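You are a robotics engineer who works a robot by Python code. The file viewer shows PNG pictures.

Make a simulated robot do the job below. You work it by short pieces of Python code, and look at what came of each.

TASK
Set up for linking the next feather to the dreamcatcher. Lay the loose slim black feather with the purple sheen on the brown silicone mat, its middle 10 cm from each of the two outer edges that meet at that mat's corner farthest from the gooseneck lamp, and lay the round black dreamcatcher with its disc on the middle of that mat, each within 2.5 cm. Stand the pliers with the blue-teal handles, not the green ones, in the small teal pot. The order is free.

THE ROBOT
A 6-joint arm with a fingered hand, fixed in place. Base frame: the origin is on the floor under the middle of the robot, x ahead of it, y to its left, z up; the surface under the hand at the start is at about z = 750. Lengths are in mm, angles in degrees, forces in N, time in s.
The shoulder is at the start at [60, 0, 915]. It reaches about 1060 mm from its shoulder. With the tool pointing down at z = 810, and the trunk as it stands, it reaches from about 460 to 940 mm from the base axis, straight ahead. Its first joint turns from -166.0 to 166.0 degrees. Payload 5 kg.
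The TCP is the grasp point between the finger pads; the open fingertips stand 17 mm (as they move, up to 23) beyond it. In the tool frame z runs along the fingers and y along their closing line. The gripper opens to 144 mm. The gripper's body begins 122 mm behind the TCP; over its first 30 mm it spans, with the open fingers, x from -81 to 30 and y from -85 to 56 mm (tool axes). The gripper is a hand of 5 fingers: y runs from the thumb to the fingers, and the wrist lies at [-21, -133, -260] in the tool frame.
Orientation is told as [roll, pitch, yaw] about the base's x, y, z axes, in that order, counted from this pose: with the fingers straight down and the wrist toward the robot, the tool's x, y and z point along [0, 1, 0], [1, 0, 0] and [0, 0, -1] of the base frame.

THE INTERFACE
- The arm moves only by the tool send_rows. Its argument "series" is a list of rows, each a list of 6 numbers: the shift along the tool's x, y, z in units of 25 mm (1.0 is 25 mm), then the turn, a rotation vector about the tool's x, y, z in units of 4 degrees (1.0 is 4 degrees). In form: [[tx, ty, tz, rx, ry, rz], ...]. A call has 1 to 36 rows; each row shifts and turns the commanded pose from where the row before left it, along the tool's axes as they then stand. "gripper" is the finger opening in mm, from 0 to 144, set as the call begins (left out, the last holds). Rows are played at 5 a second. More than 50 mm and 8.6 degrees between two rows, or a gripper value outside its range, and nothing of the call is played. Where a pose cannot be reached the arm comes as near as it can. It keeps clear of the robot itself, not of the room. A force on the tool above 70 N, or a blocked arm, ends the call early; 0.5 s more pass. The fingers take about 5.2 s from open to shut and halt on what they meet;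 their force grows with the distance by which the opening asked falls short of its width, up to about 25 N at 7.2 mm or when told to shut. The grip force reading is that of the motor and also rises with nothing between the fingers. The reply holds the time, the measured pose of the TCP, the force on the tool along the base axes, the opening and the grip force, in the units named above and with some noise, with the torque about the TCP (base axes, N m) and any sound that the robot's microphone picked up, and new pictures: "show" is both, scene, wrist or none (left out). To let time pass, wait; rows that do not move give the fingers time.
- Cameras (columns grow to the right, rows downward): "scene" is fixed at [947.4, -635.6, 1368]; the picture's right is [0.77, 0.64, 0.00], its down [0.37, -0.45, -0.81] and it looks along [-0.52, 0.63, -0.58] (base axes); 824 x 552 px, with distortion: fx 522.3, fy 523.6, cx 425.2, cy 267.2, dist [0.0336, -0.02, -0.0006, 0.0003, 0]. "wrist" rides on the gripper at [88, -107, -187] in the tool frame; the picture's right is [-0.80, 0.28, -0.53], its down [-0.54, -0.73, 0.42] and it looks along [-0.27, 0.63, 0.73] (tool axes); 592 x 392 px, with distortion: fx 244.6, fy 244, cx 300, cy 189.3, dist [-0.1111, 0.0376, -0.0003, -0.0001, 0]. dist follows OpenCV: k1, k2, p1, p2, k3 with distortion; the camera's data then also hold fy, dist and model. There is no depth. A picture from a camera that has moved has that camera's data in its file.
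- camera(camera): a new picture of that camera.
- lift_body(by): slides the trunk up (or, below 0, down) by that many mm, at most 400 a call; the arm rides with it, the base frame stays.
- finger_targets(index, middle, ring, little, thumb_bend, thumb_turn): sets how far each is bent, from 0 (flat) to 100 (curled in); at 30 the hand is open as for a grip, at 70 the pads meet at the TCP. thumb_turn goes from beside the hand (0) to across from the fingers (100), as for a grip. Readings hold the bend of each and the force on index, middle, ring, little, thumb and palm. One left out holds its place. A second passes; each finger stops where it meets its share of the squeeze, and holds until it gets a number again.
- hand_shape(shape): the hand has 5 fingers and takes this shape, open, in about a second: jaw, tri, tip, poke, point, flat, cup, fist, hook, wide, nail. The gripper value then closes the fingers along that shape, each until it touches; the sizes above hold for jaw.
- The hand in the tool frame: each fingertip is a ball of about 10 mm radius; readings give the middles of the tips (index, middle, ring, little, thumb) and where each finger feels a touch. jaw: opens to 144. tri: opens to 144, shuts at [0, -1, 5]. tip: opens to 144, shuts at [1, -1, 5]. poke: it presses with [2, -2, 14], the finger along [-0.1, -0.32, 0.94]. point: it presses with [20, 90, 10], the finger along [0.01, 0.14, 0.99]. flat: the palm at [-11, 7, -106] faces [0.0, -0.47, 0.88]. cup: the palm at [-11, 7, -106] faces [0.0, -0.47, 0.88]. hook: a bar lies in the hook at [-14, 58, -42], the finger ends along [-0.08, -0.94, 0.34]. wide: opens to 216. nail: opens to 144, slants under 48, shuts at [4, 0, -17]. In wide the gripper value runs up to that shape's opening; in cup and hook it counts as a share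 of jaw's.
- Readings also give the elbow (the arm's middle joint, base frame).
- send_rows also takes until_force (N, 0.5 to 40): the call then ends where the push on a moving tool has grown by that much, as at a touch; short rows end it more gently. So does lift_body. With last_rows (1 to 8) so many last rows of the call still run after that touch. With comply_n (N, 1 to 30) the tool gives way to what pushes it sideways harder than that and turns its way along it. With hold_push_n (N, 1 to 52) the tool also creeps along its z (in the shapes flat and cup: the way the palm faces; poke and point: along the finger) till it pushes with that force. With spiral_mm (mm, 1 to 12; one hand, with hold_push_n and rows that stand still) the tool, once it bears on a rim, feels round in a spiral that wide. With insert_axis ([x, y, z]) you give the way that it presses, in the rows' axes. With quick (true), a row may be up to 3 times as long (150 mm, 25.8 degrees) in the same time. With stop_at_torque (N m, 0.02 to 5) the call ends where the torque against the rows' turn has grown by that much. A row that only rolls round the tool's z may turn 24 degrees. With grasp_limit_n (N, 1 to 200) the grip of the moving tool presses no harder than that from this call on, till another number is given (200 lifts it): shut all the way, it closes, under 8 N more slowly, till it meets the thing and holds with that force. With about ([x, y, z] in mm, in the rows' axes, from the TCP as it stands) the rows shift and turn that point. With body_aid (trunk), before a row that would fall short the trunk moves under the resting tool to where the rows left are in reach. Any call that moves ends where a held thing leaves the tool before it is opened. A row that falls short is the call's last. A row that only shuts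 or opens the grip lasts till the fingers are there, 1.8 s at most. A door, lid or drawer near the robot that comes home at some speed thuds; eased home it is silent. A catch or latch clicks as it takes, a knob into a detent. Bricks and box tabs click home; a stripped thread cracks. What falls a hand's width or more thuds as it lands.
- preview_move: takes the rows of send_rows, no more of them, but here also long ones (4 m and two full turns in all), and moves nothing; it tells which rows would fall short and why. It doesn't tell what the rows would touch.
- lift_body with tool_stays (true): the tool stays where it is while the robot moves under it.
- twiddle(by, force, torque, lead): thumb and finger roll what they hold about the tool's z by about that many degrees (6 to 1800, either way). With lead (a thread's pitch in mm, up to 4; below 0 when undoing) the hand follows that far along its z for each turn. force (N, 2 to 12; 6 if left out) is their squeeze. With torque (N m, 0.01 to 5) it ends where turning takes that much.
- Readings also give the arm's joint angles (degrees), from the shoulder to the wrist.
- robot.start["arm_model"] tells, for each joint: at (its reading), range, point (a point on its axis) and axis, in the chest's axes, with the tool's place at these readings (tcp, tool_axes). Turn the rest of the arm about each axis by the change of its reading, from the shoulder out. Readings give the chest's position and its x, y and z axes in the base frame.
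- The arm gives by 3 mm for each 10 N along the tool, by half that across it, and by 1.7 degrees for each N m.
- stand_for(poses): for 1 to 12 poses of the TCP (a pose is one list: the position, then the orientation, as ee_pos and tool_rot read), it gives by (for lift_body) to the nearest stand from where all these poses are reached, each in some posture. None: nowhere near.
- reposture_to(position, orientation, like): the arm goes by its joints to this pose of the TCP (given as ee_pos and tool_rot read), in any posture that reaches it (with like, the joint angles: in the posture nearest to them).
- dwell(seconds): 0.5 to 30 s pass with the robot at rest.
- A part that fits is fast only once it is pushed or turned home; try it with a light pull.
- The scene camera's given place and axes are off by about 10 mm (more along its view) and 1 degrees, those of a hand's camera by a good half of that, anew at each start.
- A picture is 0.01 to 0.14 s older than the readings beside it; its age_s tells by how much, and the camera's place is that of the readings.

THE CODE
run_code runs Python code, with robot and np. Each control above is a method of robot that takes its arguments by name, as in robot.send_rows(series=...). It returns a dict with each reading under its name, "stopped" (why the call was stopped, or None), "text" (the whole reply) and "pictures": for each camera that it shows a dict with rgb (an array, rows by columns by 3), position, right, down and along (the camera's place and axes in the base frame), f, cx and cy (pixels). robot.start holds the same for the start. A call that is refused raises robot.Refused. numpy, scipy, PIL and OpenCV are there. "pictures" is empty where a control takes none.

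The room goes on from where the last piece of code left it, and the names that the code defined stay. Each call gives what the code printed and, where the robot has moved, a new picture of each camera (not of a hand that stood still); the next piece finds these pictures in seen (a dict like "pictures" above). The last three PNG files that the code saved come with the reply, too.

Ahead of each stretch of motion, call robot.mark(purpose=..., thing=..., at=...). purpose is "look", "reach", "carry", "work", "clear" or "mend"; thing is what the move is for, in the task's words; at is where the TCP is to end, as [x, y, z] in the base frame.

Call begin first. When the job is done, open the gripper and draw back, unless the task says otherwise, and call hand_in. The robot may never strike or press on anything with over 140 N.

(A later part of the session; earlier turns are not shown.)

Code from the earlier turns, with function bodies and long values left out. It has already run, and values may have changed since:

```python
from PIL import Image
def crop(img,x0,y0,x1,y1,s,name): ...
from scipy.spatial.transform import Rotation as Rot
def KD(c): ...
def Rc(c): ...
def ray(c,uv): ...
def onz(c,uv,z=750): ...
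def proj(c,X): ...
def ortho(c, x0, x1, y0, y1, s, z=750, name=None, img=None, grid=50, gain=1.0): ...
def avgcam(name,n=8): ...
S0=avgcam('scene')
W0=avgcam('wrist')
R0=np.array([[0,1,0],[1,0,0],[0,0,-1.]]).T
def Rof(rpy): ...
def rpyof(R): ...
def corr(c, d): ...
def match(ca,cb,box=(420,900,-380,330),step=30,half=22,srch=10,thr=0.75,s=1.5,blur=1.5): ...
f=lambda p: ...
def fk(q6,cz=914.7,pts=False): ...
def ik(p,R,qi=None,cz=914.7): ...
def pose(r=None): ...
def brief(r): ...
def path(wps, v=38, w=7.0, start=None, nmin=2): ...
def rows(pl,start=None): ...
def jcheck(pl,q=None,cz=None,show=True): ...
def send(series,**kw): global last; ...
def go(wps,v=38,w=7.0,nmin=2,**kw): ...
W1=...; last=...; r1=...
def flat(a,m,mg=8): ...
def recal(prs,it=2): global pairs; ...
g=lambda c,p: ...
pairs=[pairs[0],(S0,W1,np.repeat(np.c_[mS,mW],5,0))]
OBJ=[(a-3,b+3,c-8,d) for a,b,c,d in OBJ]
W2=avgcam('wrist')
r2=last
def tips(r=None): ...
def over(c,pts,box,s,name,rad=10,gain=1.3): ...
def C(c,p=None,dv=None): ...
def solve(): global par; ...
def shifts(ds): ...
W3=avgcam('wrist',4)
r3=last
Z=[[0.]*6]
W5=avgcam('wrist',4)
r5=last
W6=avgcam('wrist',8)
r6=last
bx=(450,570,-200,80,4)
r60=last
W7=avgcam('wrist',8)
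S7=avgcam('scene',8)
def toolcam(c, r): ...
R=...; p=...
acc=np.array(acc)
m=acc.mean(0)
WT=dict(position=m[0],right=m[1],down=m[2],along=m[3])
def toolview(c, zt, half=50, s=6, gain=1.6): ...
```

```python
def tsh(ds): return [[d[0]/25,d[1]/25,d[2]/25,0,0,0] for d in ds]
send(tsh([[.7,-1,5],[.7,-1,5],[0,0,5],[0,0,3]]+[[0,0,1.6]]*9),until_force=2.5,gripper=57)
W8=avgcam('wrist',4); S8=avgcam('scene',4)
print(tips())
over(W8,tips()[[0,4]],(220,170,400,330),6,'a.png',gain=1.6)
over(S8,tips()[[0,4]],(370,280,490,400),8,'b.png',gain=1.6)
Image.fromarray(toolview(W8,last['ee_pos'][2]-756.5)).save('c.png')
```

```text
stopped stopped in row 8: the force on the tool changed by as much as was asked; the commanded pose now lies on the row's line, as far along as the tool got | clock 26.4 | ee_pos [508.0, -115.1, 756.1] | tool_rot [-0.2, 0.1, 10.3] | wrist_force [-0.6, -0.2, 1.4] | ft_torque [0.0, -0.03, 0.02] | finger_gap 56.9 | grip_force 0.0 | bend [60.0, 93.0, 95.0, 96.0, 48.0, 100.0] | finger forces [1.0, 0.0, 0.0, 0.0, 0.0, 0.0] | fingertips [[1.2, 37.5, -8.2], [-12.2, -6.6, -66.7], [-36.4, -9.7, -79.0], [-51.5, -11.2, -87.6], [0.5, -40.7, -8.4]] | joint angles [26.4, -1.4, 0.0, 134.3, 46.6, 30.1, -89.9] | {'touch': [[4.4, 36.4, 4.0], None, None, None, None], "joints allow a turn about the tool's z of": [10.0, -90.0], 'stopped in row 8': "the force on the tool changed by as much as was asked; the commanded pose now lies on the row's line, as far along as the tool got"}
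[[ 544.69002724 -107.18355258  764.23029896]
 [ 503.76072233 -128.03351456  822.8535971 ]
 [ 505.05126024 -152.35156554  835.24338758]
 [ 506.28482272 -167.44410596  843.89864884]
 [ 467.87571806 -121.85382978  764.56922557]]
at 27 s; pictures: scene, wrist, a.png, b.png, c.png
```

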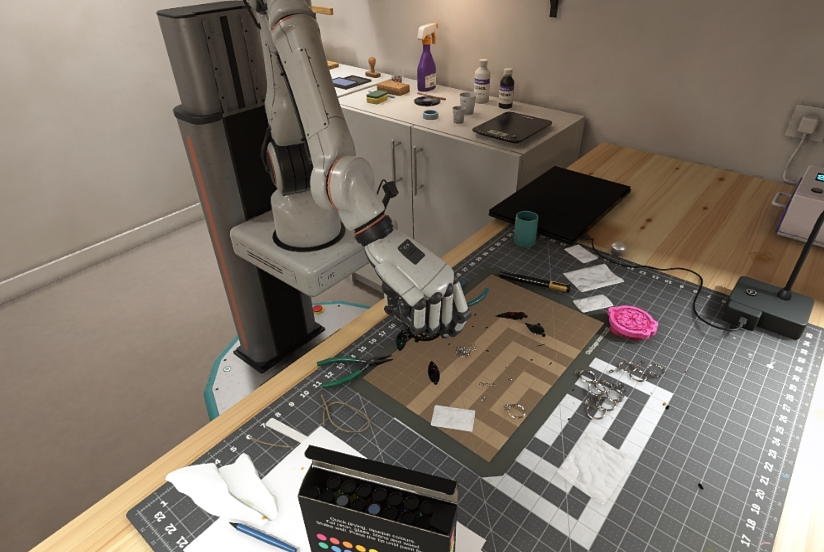

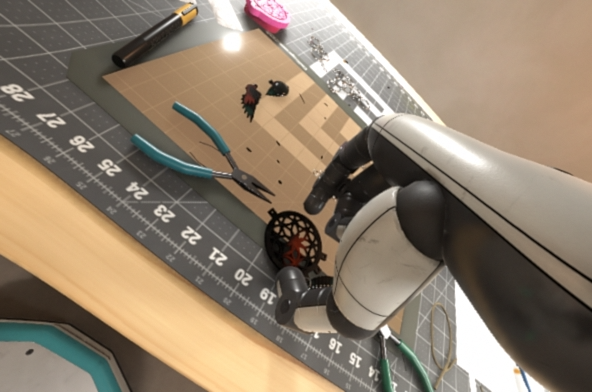

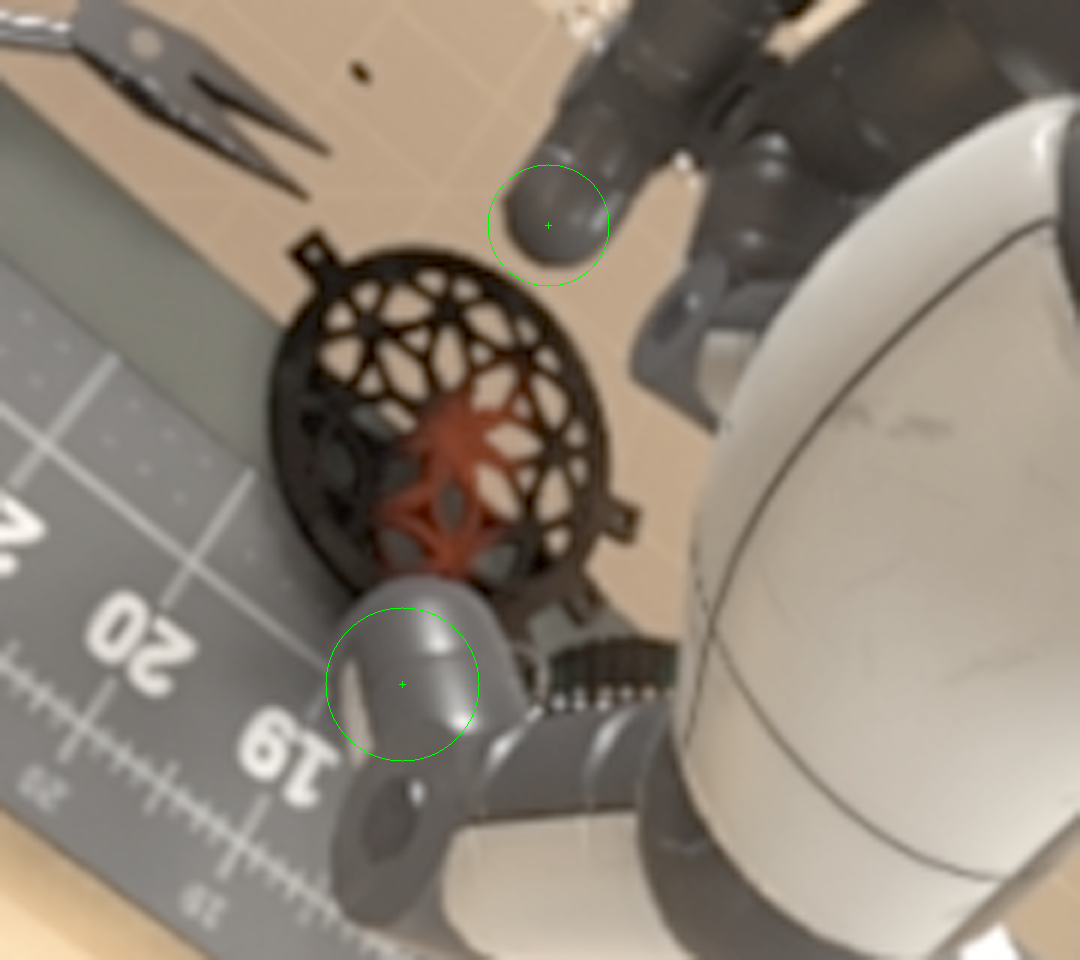

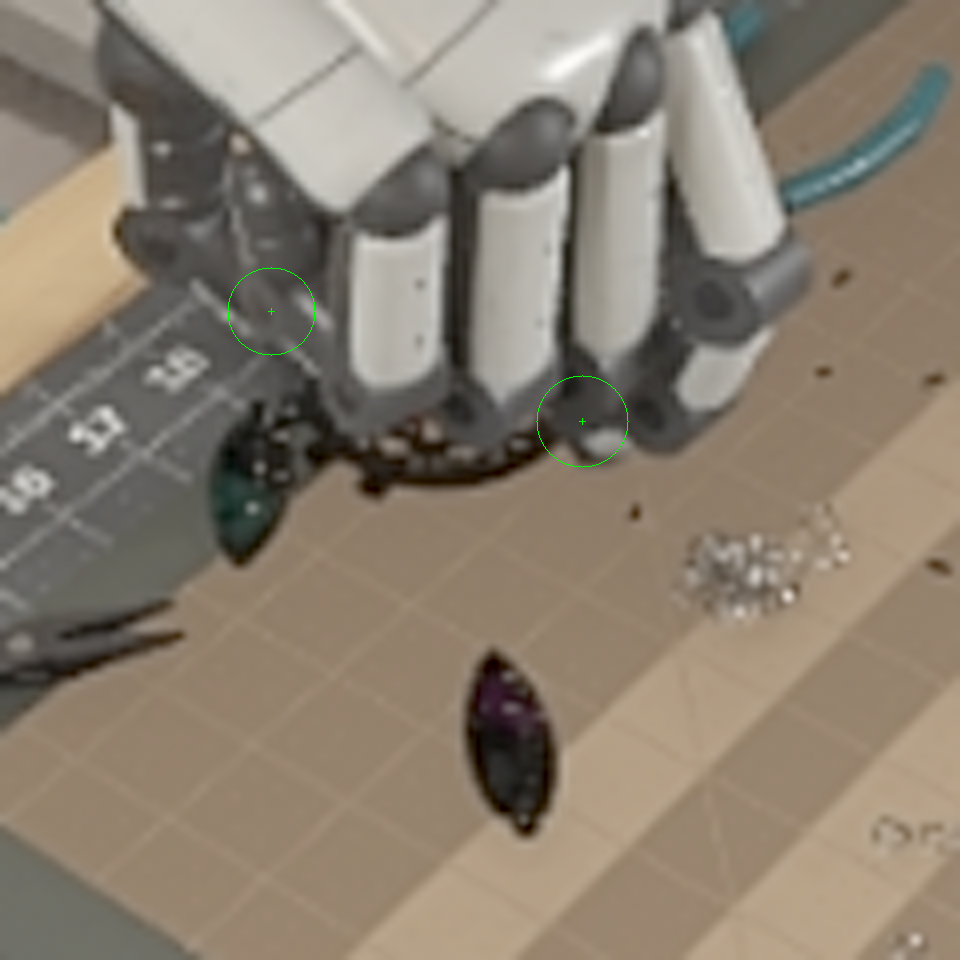

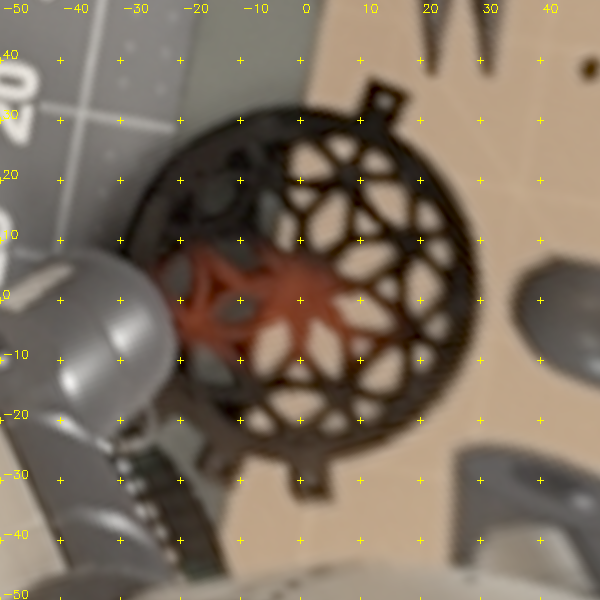

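```python
send(tsh([[0,0,2.2],[0,0,1.5],[0,0,0],[0,0,0]]),gripper=53,grasp_limit_n=6,hold_push_n=4)
W9=avgcam('wrist',4)
over(W9,tips()[[0,4]],(220,170,400,330),6,'a.png',gain=1.6)
Image.fromarray(toolview(W9,last['ee_pos'][2]-756.5)).save('c.png')
```

```text
stopped None | clock 27.7 | ee_pos [507.4, -115.7, 751.8] | tool_rot [-0.2, 0.1, 10.3] | wrist_force [-0.2, -1.0, 2.1] | ft_torque [0.0, -0.07, -0.05] | finger_gap 52.1 | grip_force 0.1 | bend [63.0, 93.0, 95.0, 96.0, 48.0, 100.0] | finger forces [1.6, 0.0, 0.0, 0.0, 0.1, 0.0] | fingertips [[0.2, 35.9, -11.5], [-12.2, -6.6, -66.7], [-35.9, -10.7, -78.2], [-51.5, -11.2, -87.6], [2.4, -38.1, -13.4]] | joint angles [26.4, -0.9, 0.0, 134.6, 48.2, 29.6, -91.3] | {'mean force': [-0.08, -1.25, 2.32], 'touch': [[6.5, 32.9, -1.2], None, None, None, None], "joints allow a turn about the tool's z of": [10.0, -90.0]}
at 28 s; pictures: scene, wrist, a.png, c.png
```

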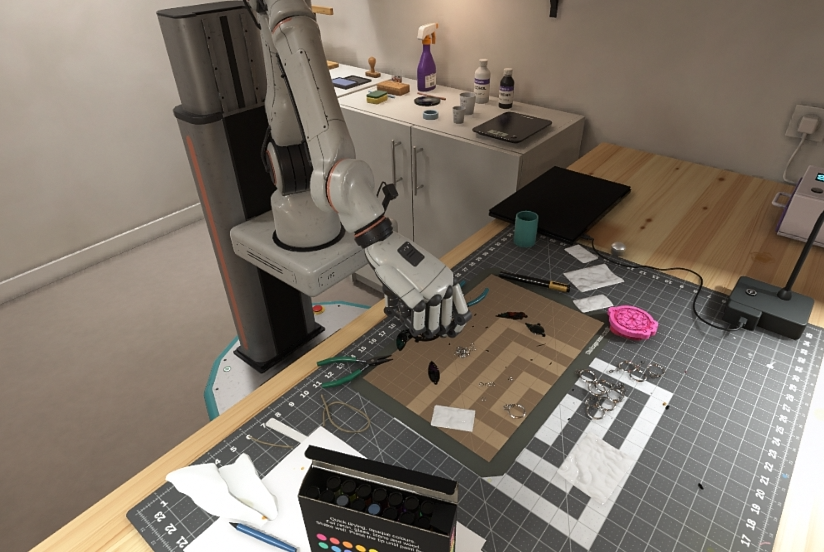

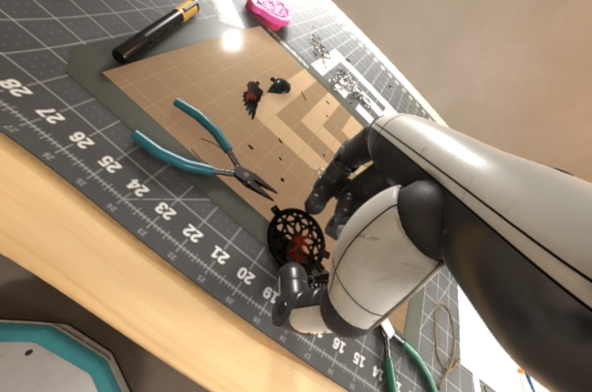

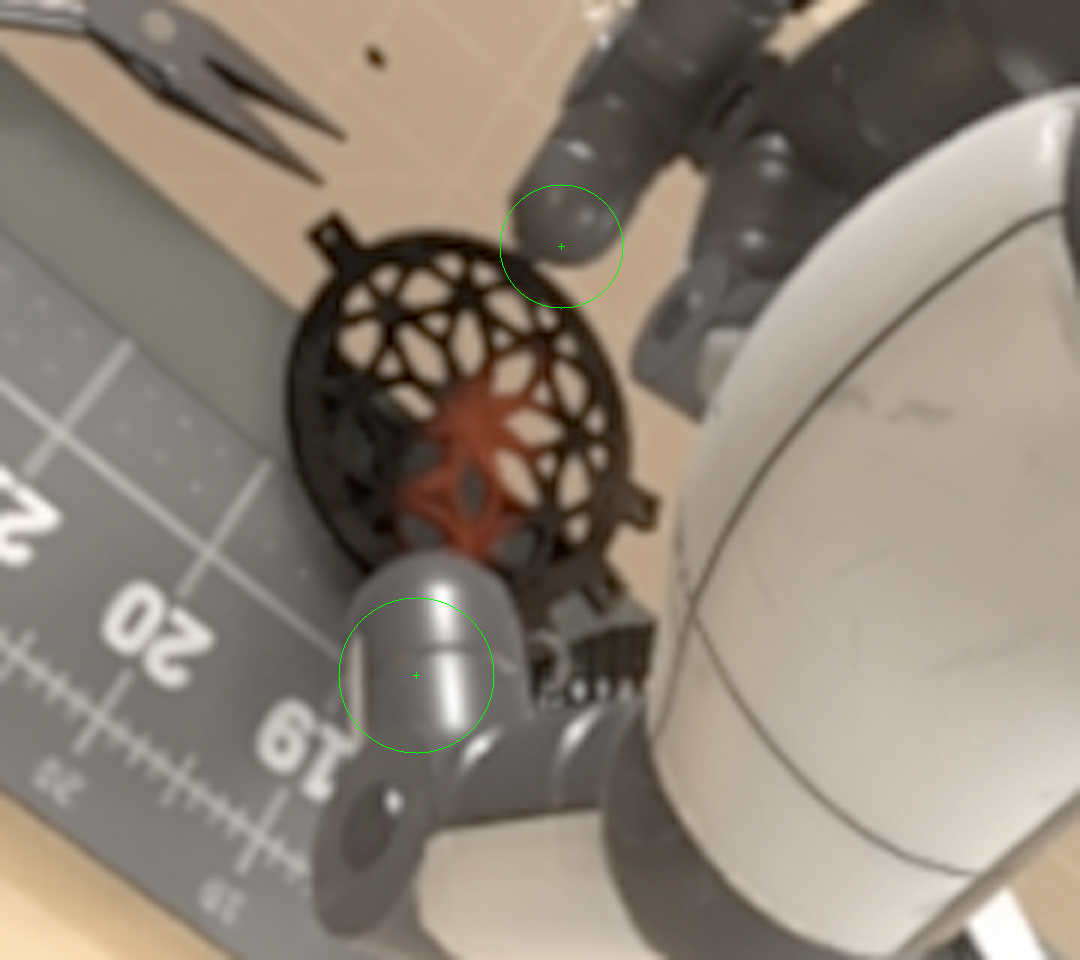

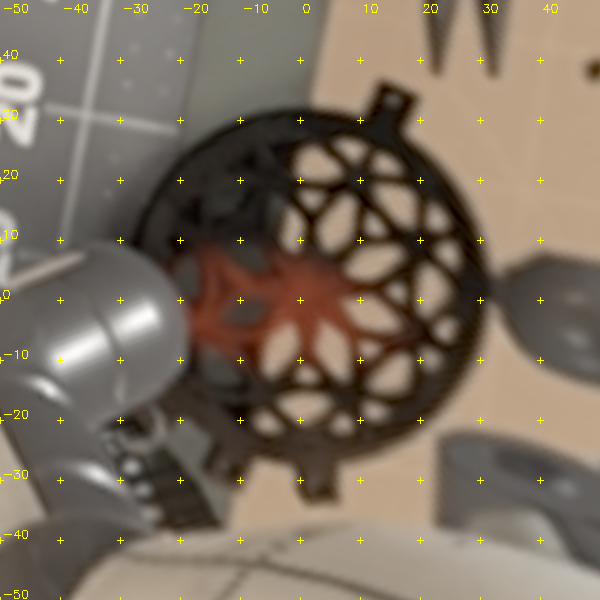

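```python
rw=tsh([[0,0,1.8],[0,0,1.2],[0,0,0],[0,0,0]]); rw[0][3]=-0.2; rw[1][3]=-0.15
send(rw,gripper=49,hold_push_n=4)
W9=avgcam('wrist',4)
over(W9,tips()[[0,4]],(220,170,400,330),6,'a.png',gain=1.6)
Image.fromarray(toolview(W9,last['ee_pos'][2]-756.5)).save('c.png')
```

```text
stopped None | clock 32.8 | ee_pos [507.8, -115.1, 752.1] | tool_rot [0.0, -1.3, 10.4] | wrist_force [1.8, 1.3, 2.6] | ft_torque [0.03, -0.07, -0.03] | finger_gap 51.8 | grip_force 6.0 | bend [63.0, 99.0, 100.0, 100.0, 47.0, 100.0] | finger forces [6.0, 0.1, 0.0, 0.0, 4.1, 0.0] | fingertips [[1.1, 34.9, -11.7], [-12.2, -6.2, -79.5], [-35.5, -9.0, -90.2], [-52.0, -8.7, -97.5], [1.0, -36.8, -13.9]] | joint angles [27.3, -1.0, 0.0, 135.3, 52.3, 30.1, -96.1] | {'mean force': [0.57, 0.81, 4.13], 'touch': [[0.0, 31.5, -2.4], None, None, None, [-1.1, -29.6, -3.2]], "joints allow a turn about the tool's z of": [10.0, -90.0]}
at 33 s; pictures: scene, wrist, a.png, c.png
```

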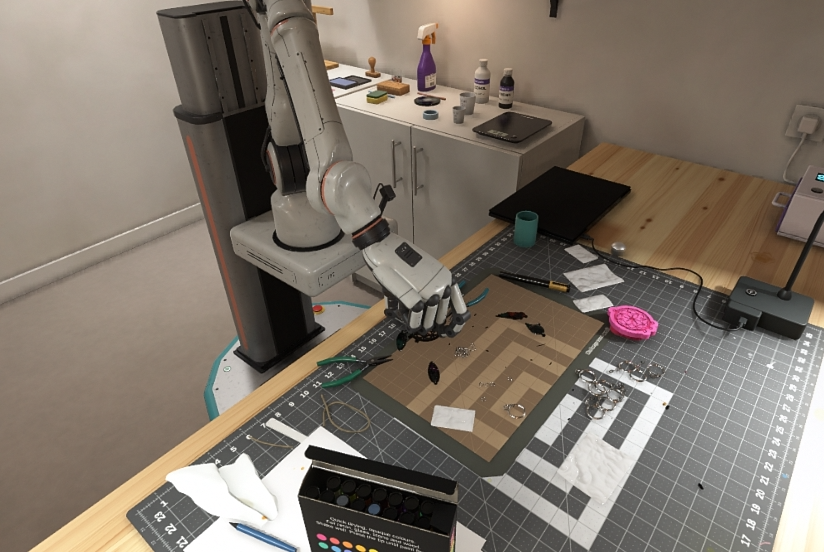

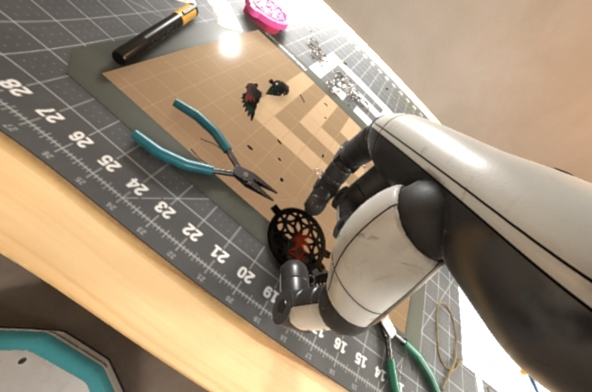

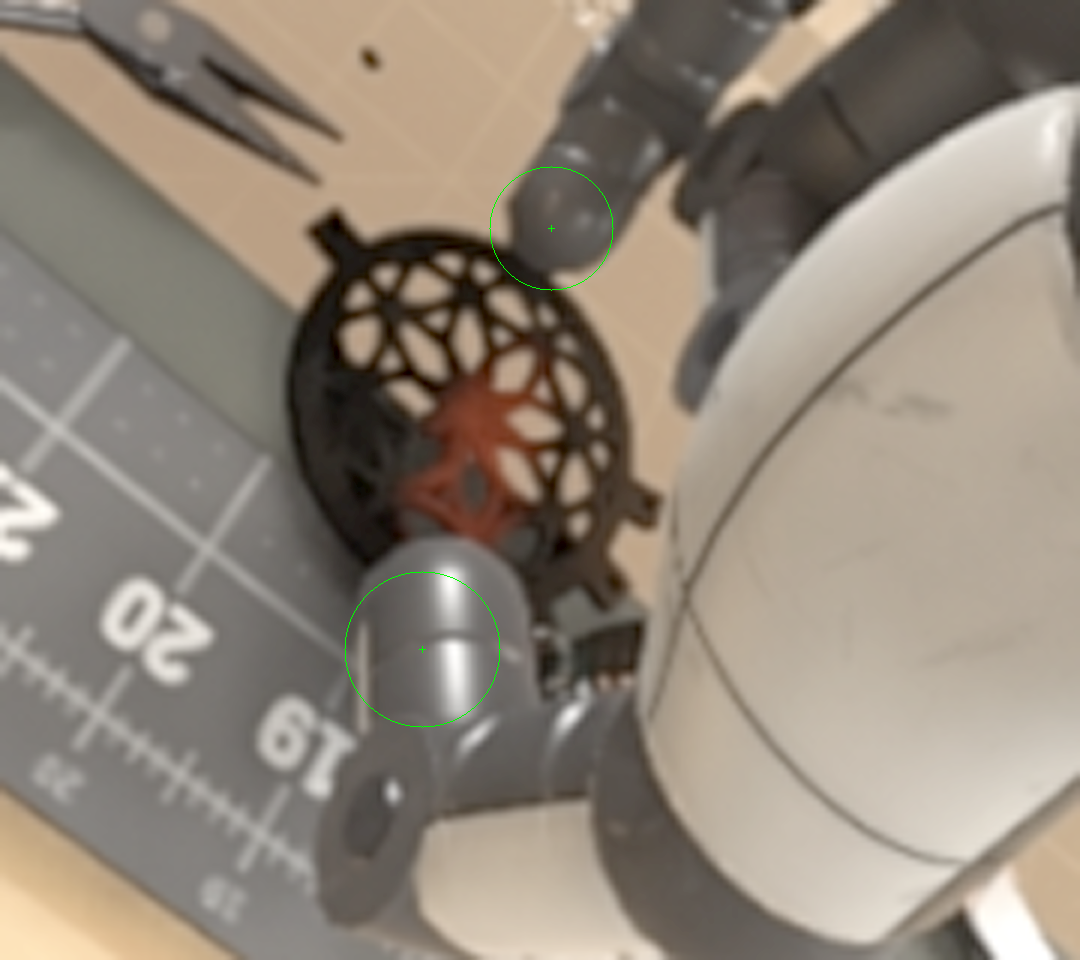

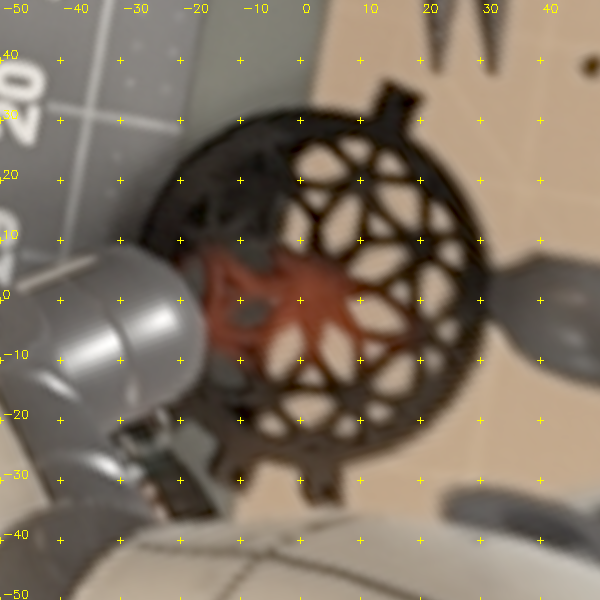

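```python
pg,Rg=pose(); offd=Rg.T@(np.array([509,-112,756])-pg); print(offd)
Rd=Rot.from_euler('z',30,degrees=True).as_matrix()@Rg; td=np.array([633,-75.5,756])-Rd@offd; print(td)
robot.mark(purpose='carry',thing='round black dreamcatcher',at=[float(x) for x in td])
send(shifts([[0,0,4],[0,0,7],[0,0,8],[0,0,8]]),gripper=0)
W10=avgcam('wrist',4); S10=avgcam('scene',4)
over(W10,tips()[[0,4]],(220,170,400,330),6,'a.png',gain=1.6)
over(S10,[],(370,280,490,400),8,'b.png',gain=1.6)
```

```text
[ 2.83244859  1.82792788 -3.8595226 ]
[633.51076952 -78.78467875 752.1       ]
stopped None | clock 35.1 | ee_pos [506.7, -113.5, 779.1] | tool_rot [0.3, -0.9, 10.3] | wrist_force [0.3, -0.3, -0.1] | ft_torque [-0.01, -0.04, -0.02] | finger_gap 51.8 | grip_force 5.6 | bend [63.0, 100.0, 100.0, 100.0, 47.0, 100.0] | finger forces [3.6, 0.1, 0.1, 0.0, 3.8, 0.0] | fingertips [[1.1, 34.9, -11.7], [-12.5, -3.9, -83.0], [-34.8, -5.6, -92.0], [-53.3, -8.1, -100.1], [1.0, -36.8, -13.9]] | joint angles [27.1, -4.0, 0.0, 134.2, 44.3, 32.8, -88.4] | {'touch': [[-3.6, 30.7, -1.2], None, None, None, [-1.6, -30.3, -3.8]], "joints allow a turn about the tool's z of": [10.0, -90.0]}
at 35 s; pictures: scene, wrist, a.png, b.png
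```

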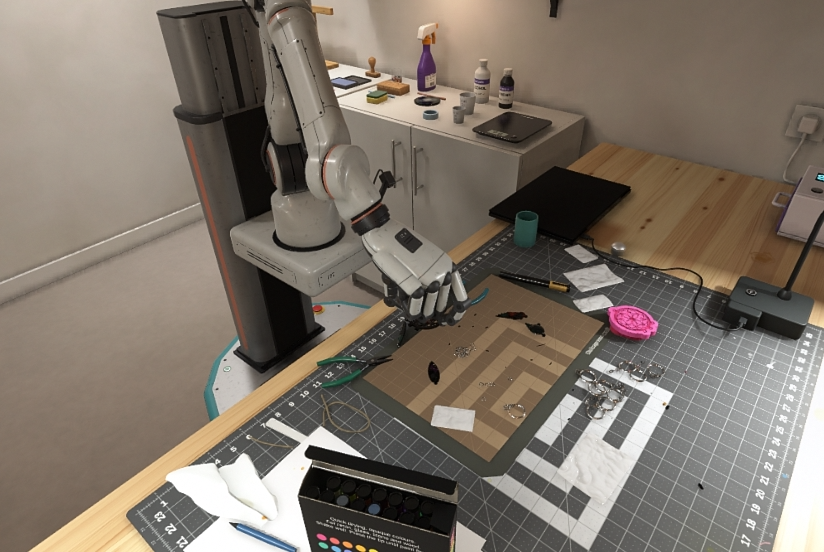

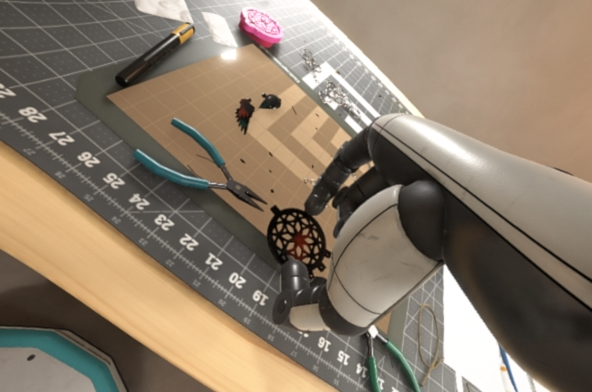

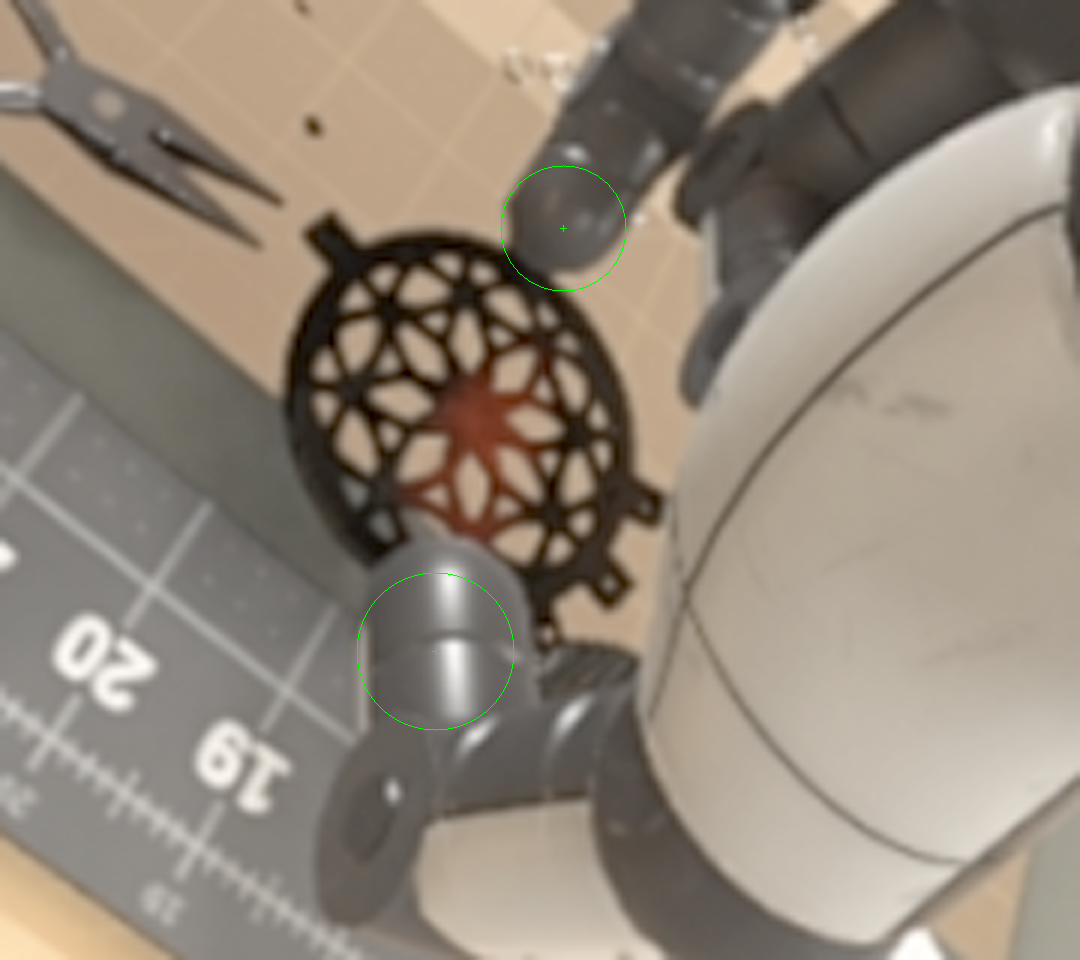

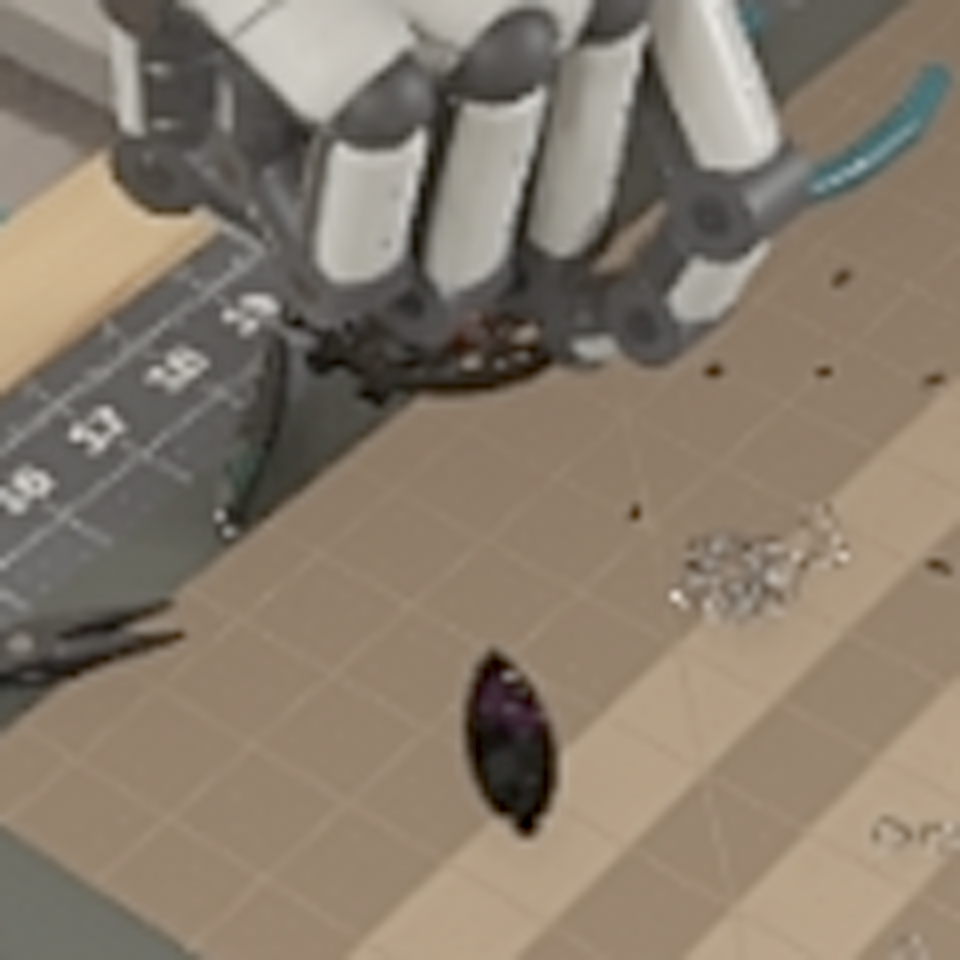

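```python
p,R=pose(); Rz=lambda a:Rot.from_euler('z',a,degrees=True).as_matrix()
Rd=Rz(30)@R
wp=[(p+[6,-5,32],Rz(2)@R),(td+[-60,-50,70],Rz(18)@R),(td+[-4,-54,60],Rz(29)@R),(td+[3,-37,44],Rd),(td+[2,-19,27],Rd),(td+[0,-3,9],Rd)]
jcheck(path(wp,v=17))
go(wp,v=17)
W11=avgcam('wrist',4); S11=avgcam('scene',4)
over(W11,tips()[[0,4]],(220,170,400,330),6,'a.png',gain=1.6)
over(S11,[],(420,300,540,420),8,'b.png',gain=1.6)
```

```text
n 16 maxerr 0.0 maxstep [1. 3. 4. 3. 4. 4.] min [  21.   -5.   99.   28.   33. -109.] max [ 28.  21. 134.  44.  62. -85.] end [  21.   21.  105.   35.   53. -109.]
stopped None | clock 38.8 | ee_pos [636.0, -83.2, 757.4] | tool_rot [0.0, -0.9, 40.0] | wrist_force [-0.2, 0.6, -0.3] | ft_torque [0.01, 0.04, -0.02] | finger_gap 51.8 | grip_force 5.6 | bend [64.0, 100.0, 100.0, 100.0, 47.0, 100.0] | finger forces [3.3, 0.0, 0.1, 0.0, 3.4, 0.1] | fingertips [[1.1, 34.9, -11.7], [-12.5, -3.9, -83.0], [-34.8, -5.6, -92.0], [-53.3, -8.1, -100.1], [2.0, -34.9, -14.0]] | joint angles [21.3, 21.4, 0.0, 105.1, 35.9, 52.5, -109.0] | {'touch': [[1.9, 30.7, -2.0], None, None, None, [4.6, -30.1, -2.5]], "joints allow a turn about the tool's z of": [30.0, -70.0]}
at 39 s; pictures: scene, wrist, a.png, b.png
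```

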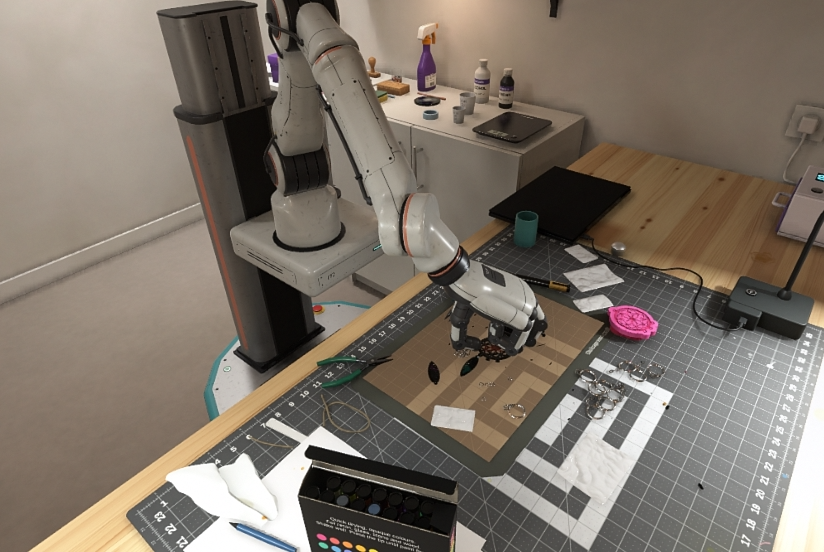

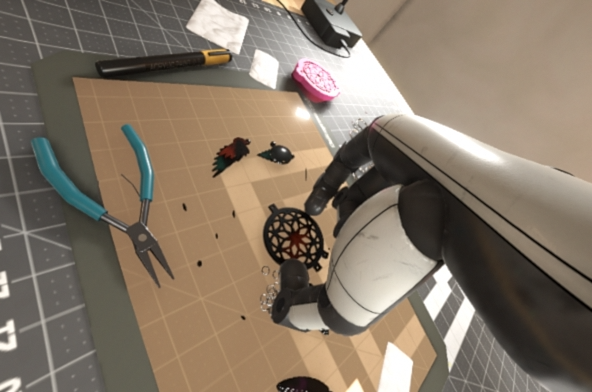

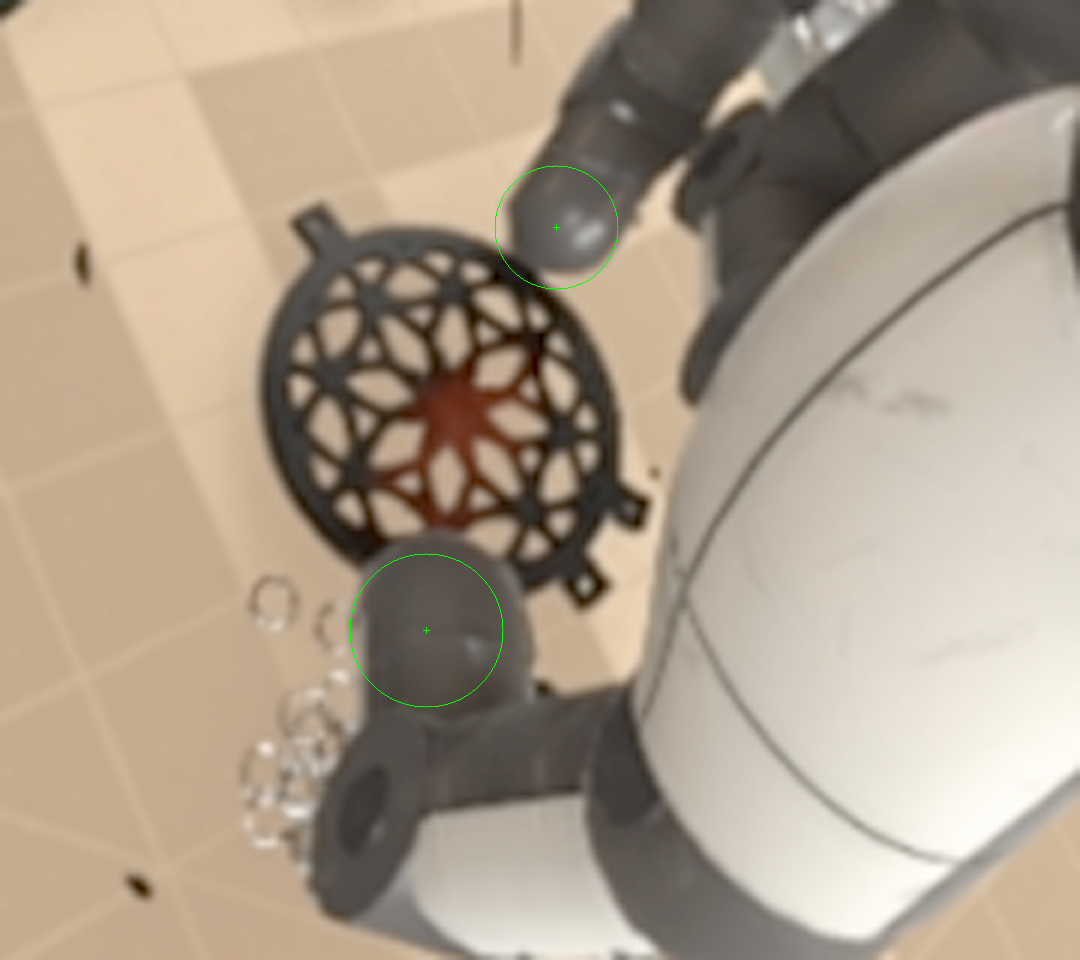

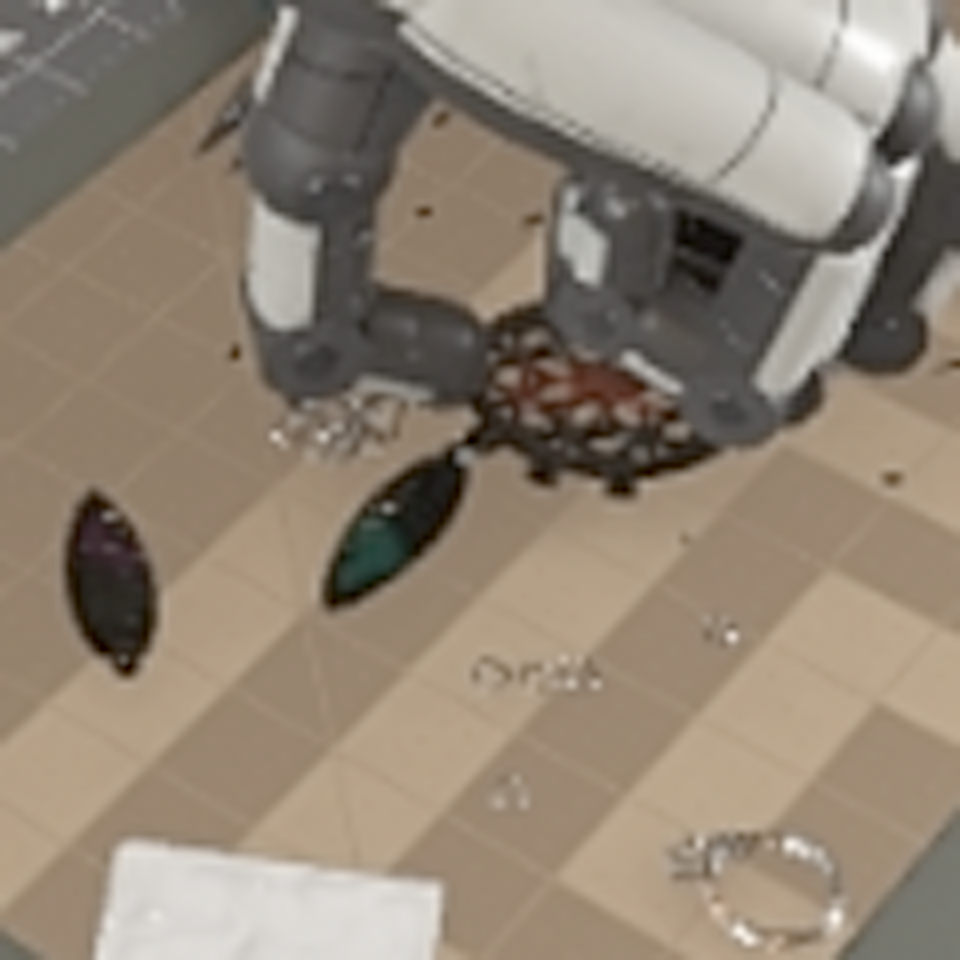

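```python
send(shifts([[-0.6,1.2,-1.6],[-0.4,1,-1.4]]+[[0,0,-1.1]]*7),until_force=2)
if last['stopped']:
    robot.mark(purpose='clear',thing='round black dreamcatcher',at=[float(x) for x in pose()[0]+[0,0,25]])
    send(shifts([[0,0,2],[0,0,2],[0,0,1.5]]),gripper=57)
W12=avgcam('wrist',8); S12=avgcam('scene',4); r12=last
over(W12,tips()[[0,4]],(220,170,400,330),6,'a.png',gain=1.6)
over(S12,[],(420,300,540,420),8,'b.png',gain=1.6)
over(W12,[],(20,110,200,300),6,'c.png',gain=1.4)
```

```text
stopped stopped in row 8: the force on the tool changed by as much as was asked; the commanded pose now lies on the row's line, as far along as the tool got | clock 40.9 | ee_pos [634.5, -83.4, 754.1] | tool_rot [0.0, -1.0, 40.0] | wrist_force [0.3, -1.1, 1.4] | ft_torque [0.0, 0.02, 0.04] | finger_gap 51.8 | grip_force 6.3 | bend [64.0, 100.0, 100.0, 100.0, 47.0, 100.0] | finger forces [3.4, 0.1, 0.1, 0.0, 3.6, 0.1] | fingertips [[1.1, 34.9, -11.7], [-12.5, -3.9, -83.0], [-34.8, -5.6, -92.0], [-53.3, -8.1, -100.1], [2.3, -34.8, -15.2]] | joint angles [21.2, 21.6, 0.0, 105.6, 36.6, 51.9, -109.5] | {'touch': [[4.0, 30.9, -1.9], None, None, None, [4.6, -29.2, -4.0]], "joints allow a turn about the tool's z of": [30.0, -70.0], 'stopped in row 8': "the force on the tool changed by as much as was asked; the commanded pose now lies on the row's line, as far along as the tool got"}
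stopped None | clock 42.1 | ee_pos [634.8, -80.0, 759.6] | tool_rot [0.0, -1.0, 40.1] | wrist_force [-0.5, -0.1, 0.3] | ft_torque [0.01, 0.02, 0.02] | finger_gap 56.3 | grip_force 0.0 | bend [60.0, 94.0, 97.0, 98.0, 48.0, 100.0] | finger forces [0.1, 0.1, 0.1, 0.1, 0.0, 0.0] | fingertips [[0.3, 37.6, -7.4], [-12.5, -4.9, -67.8], [-35.0, -8.9, -82.0], [-52.2, -10.8, -92.6], [-0.3, -38.9, -10.1]] | joint angles [21.1, 21.2, 0.0, 105.3, 35.9, 52.5, -108.8] | {"joints allow a turn about the tool's z of": [30.0, -70.0]}
at 42 s; pictures: scene, wrist, a.png, b.png, c.png
```

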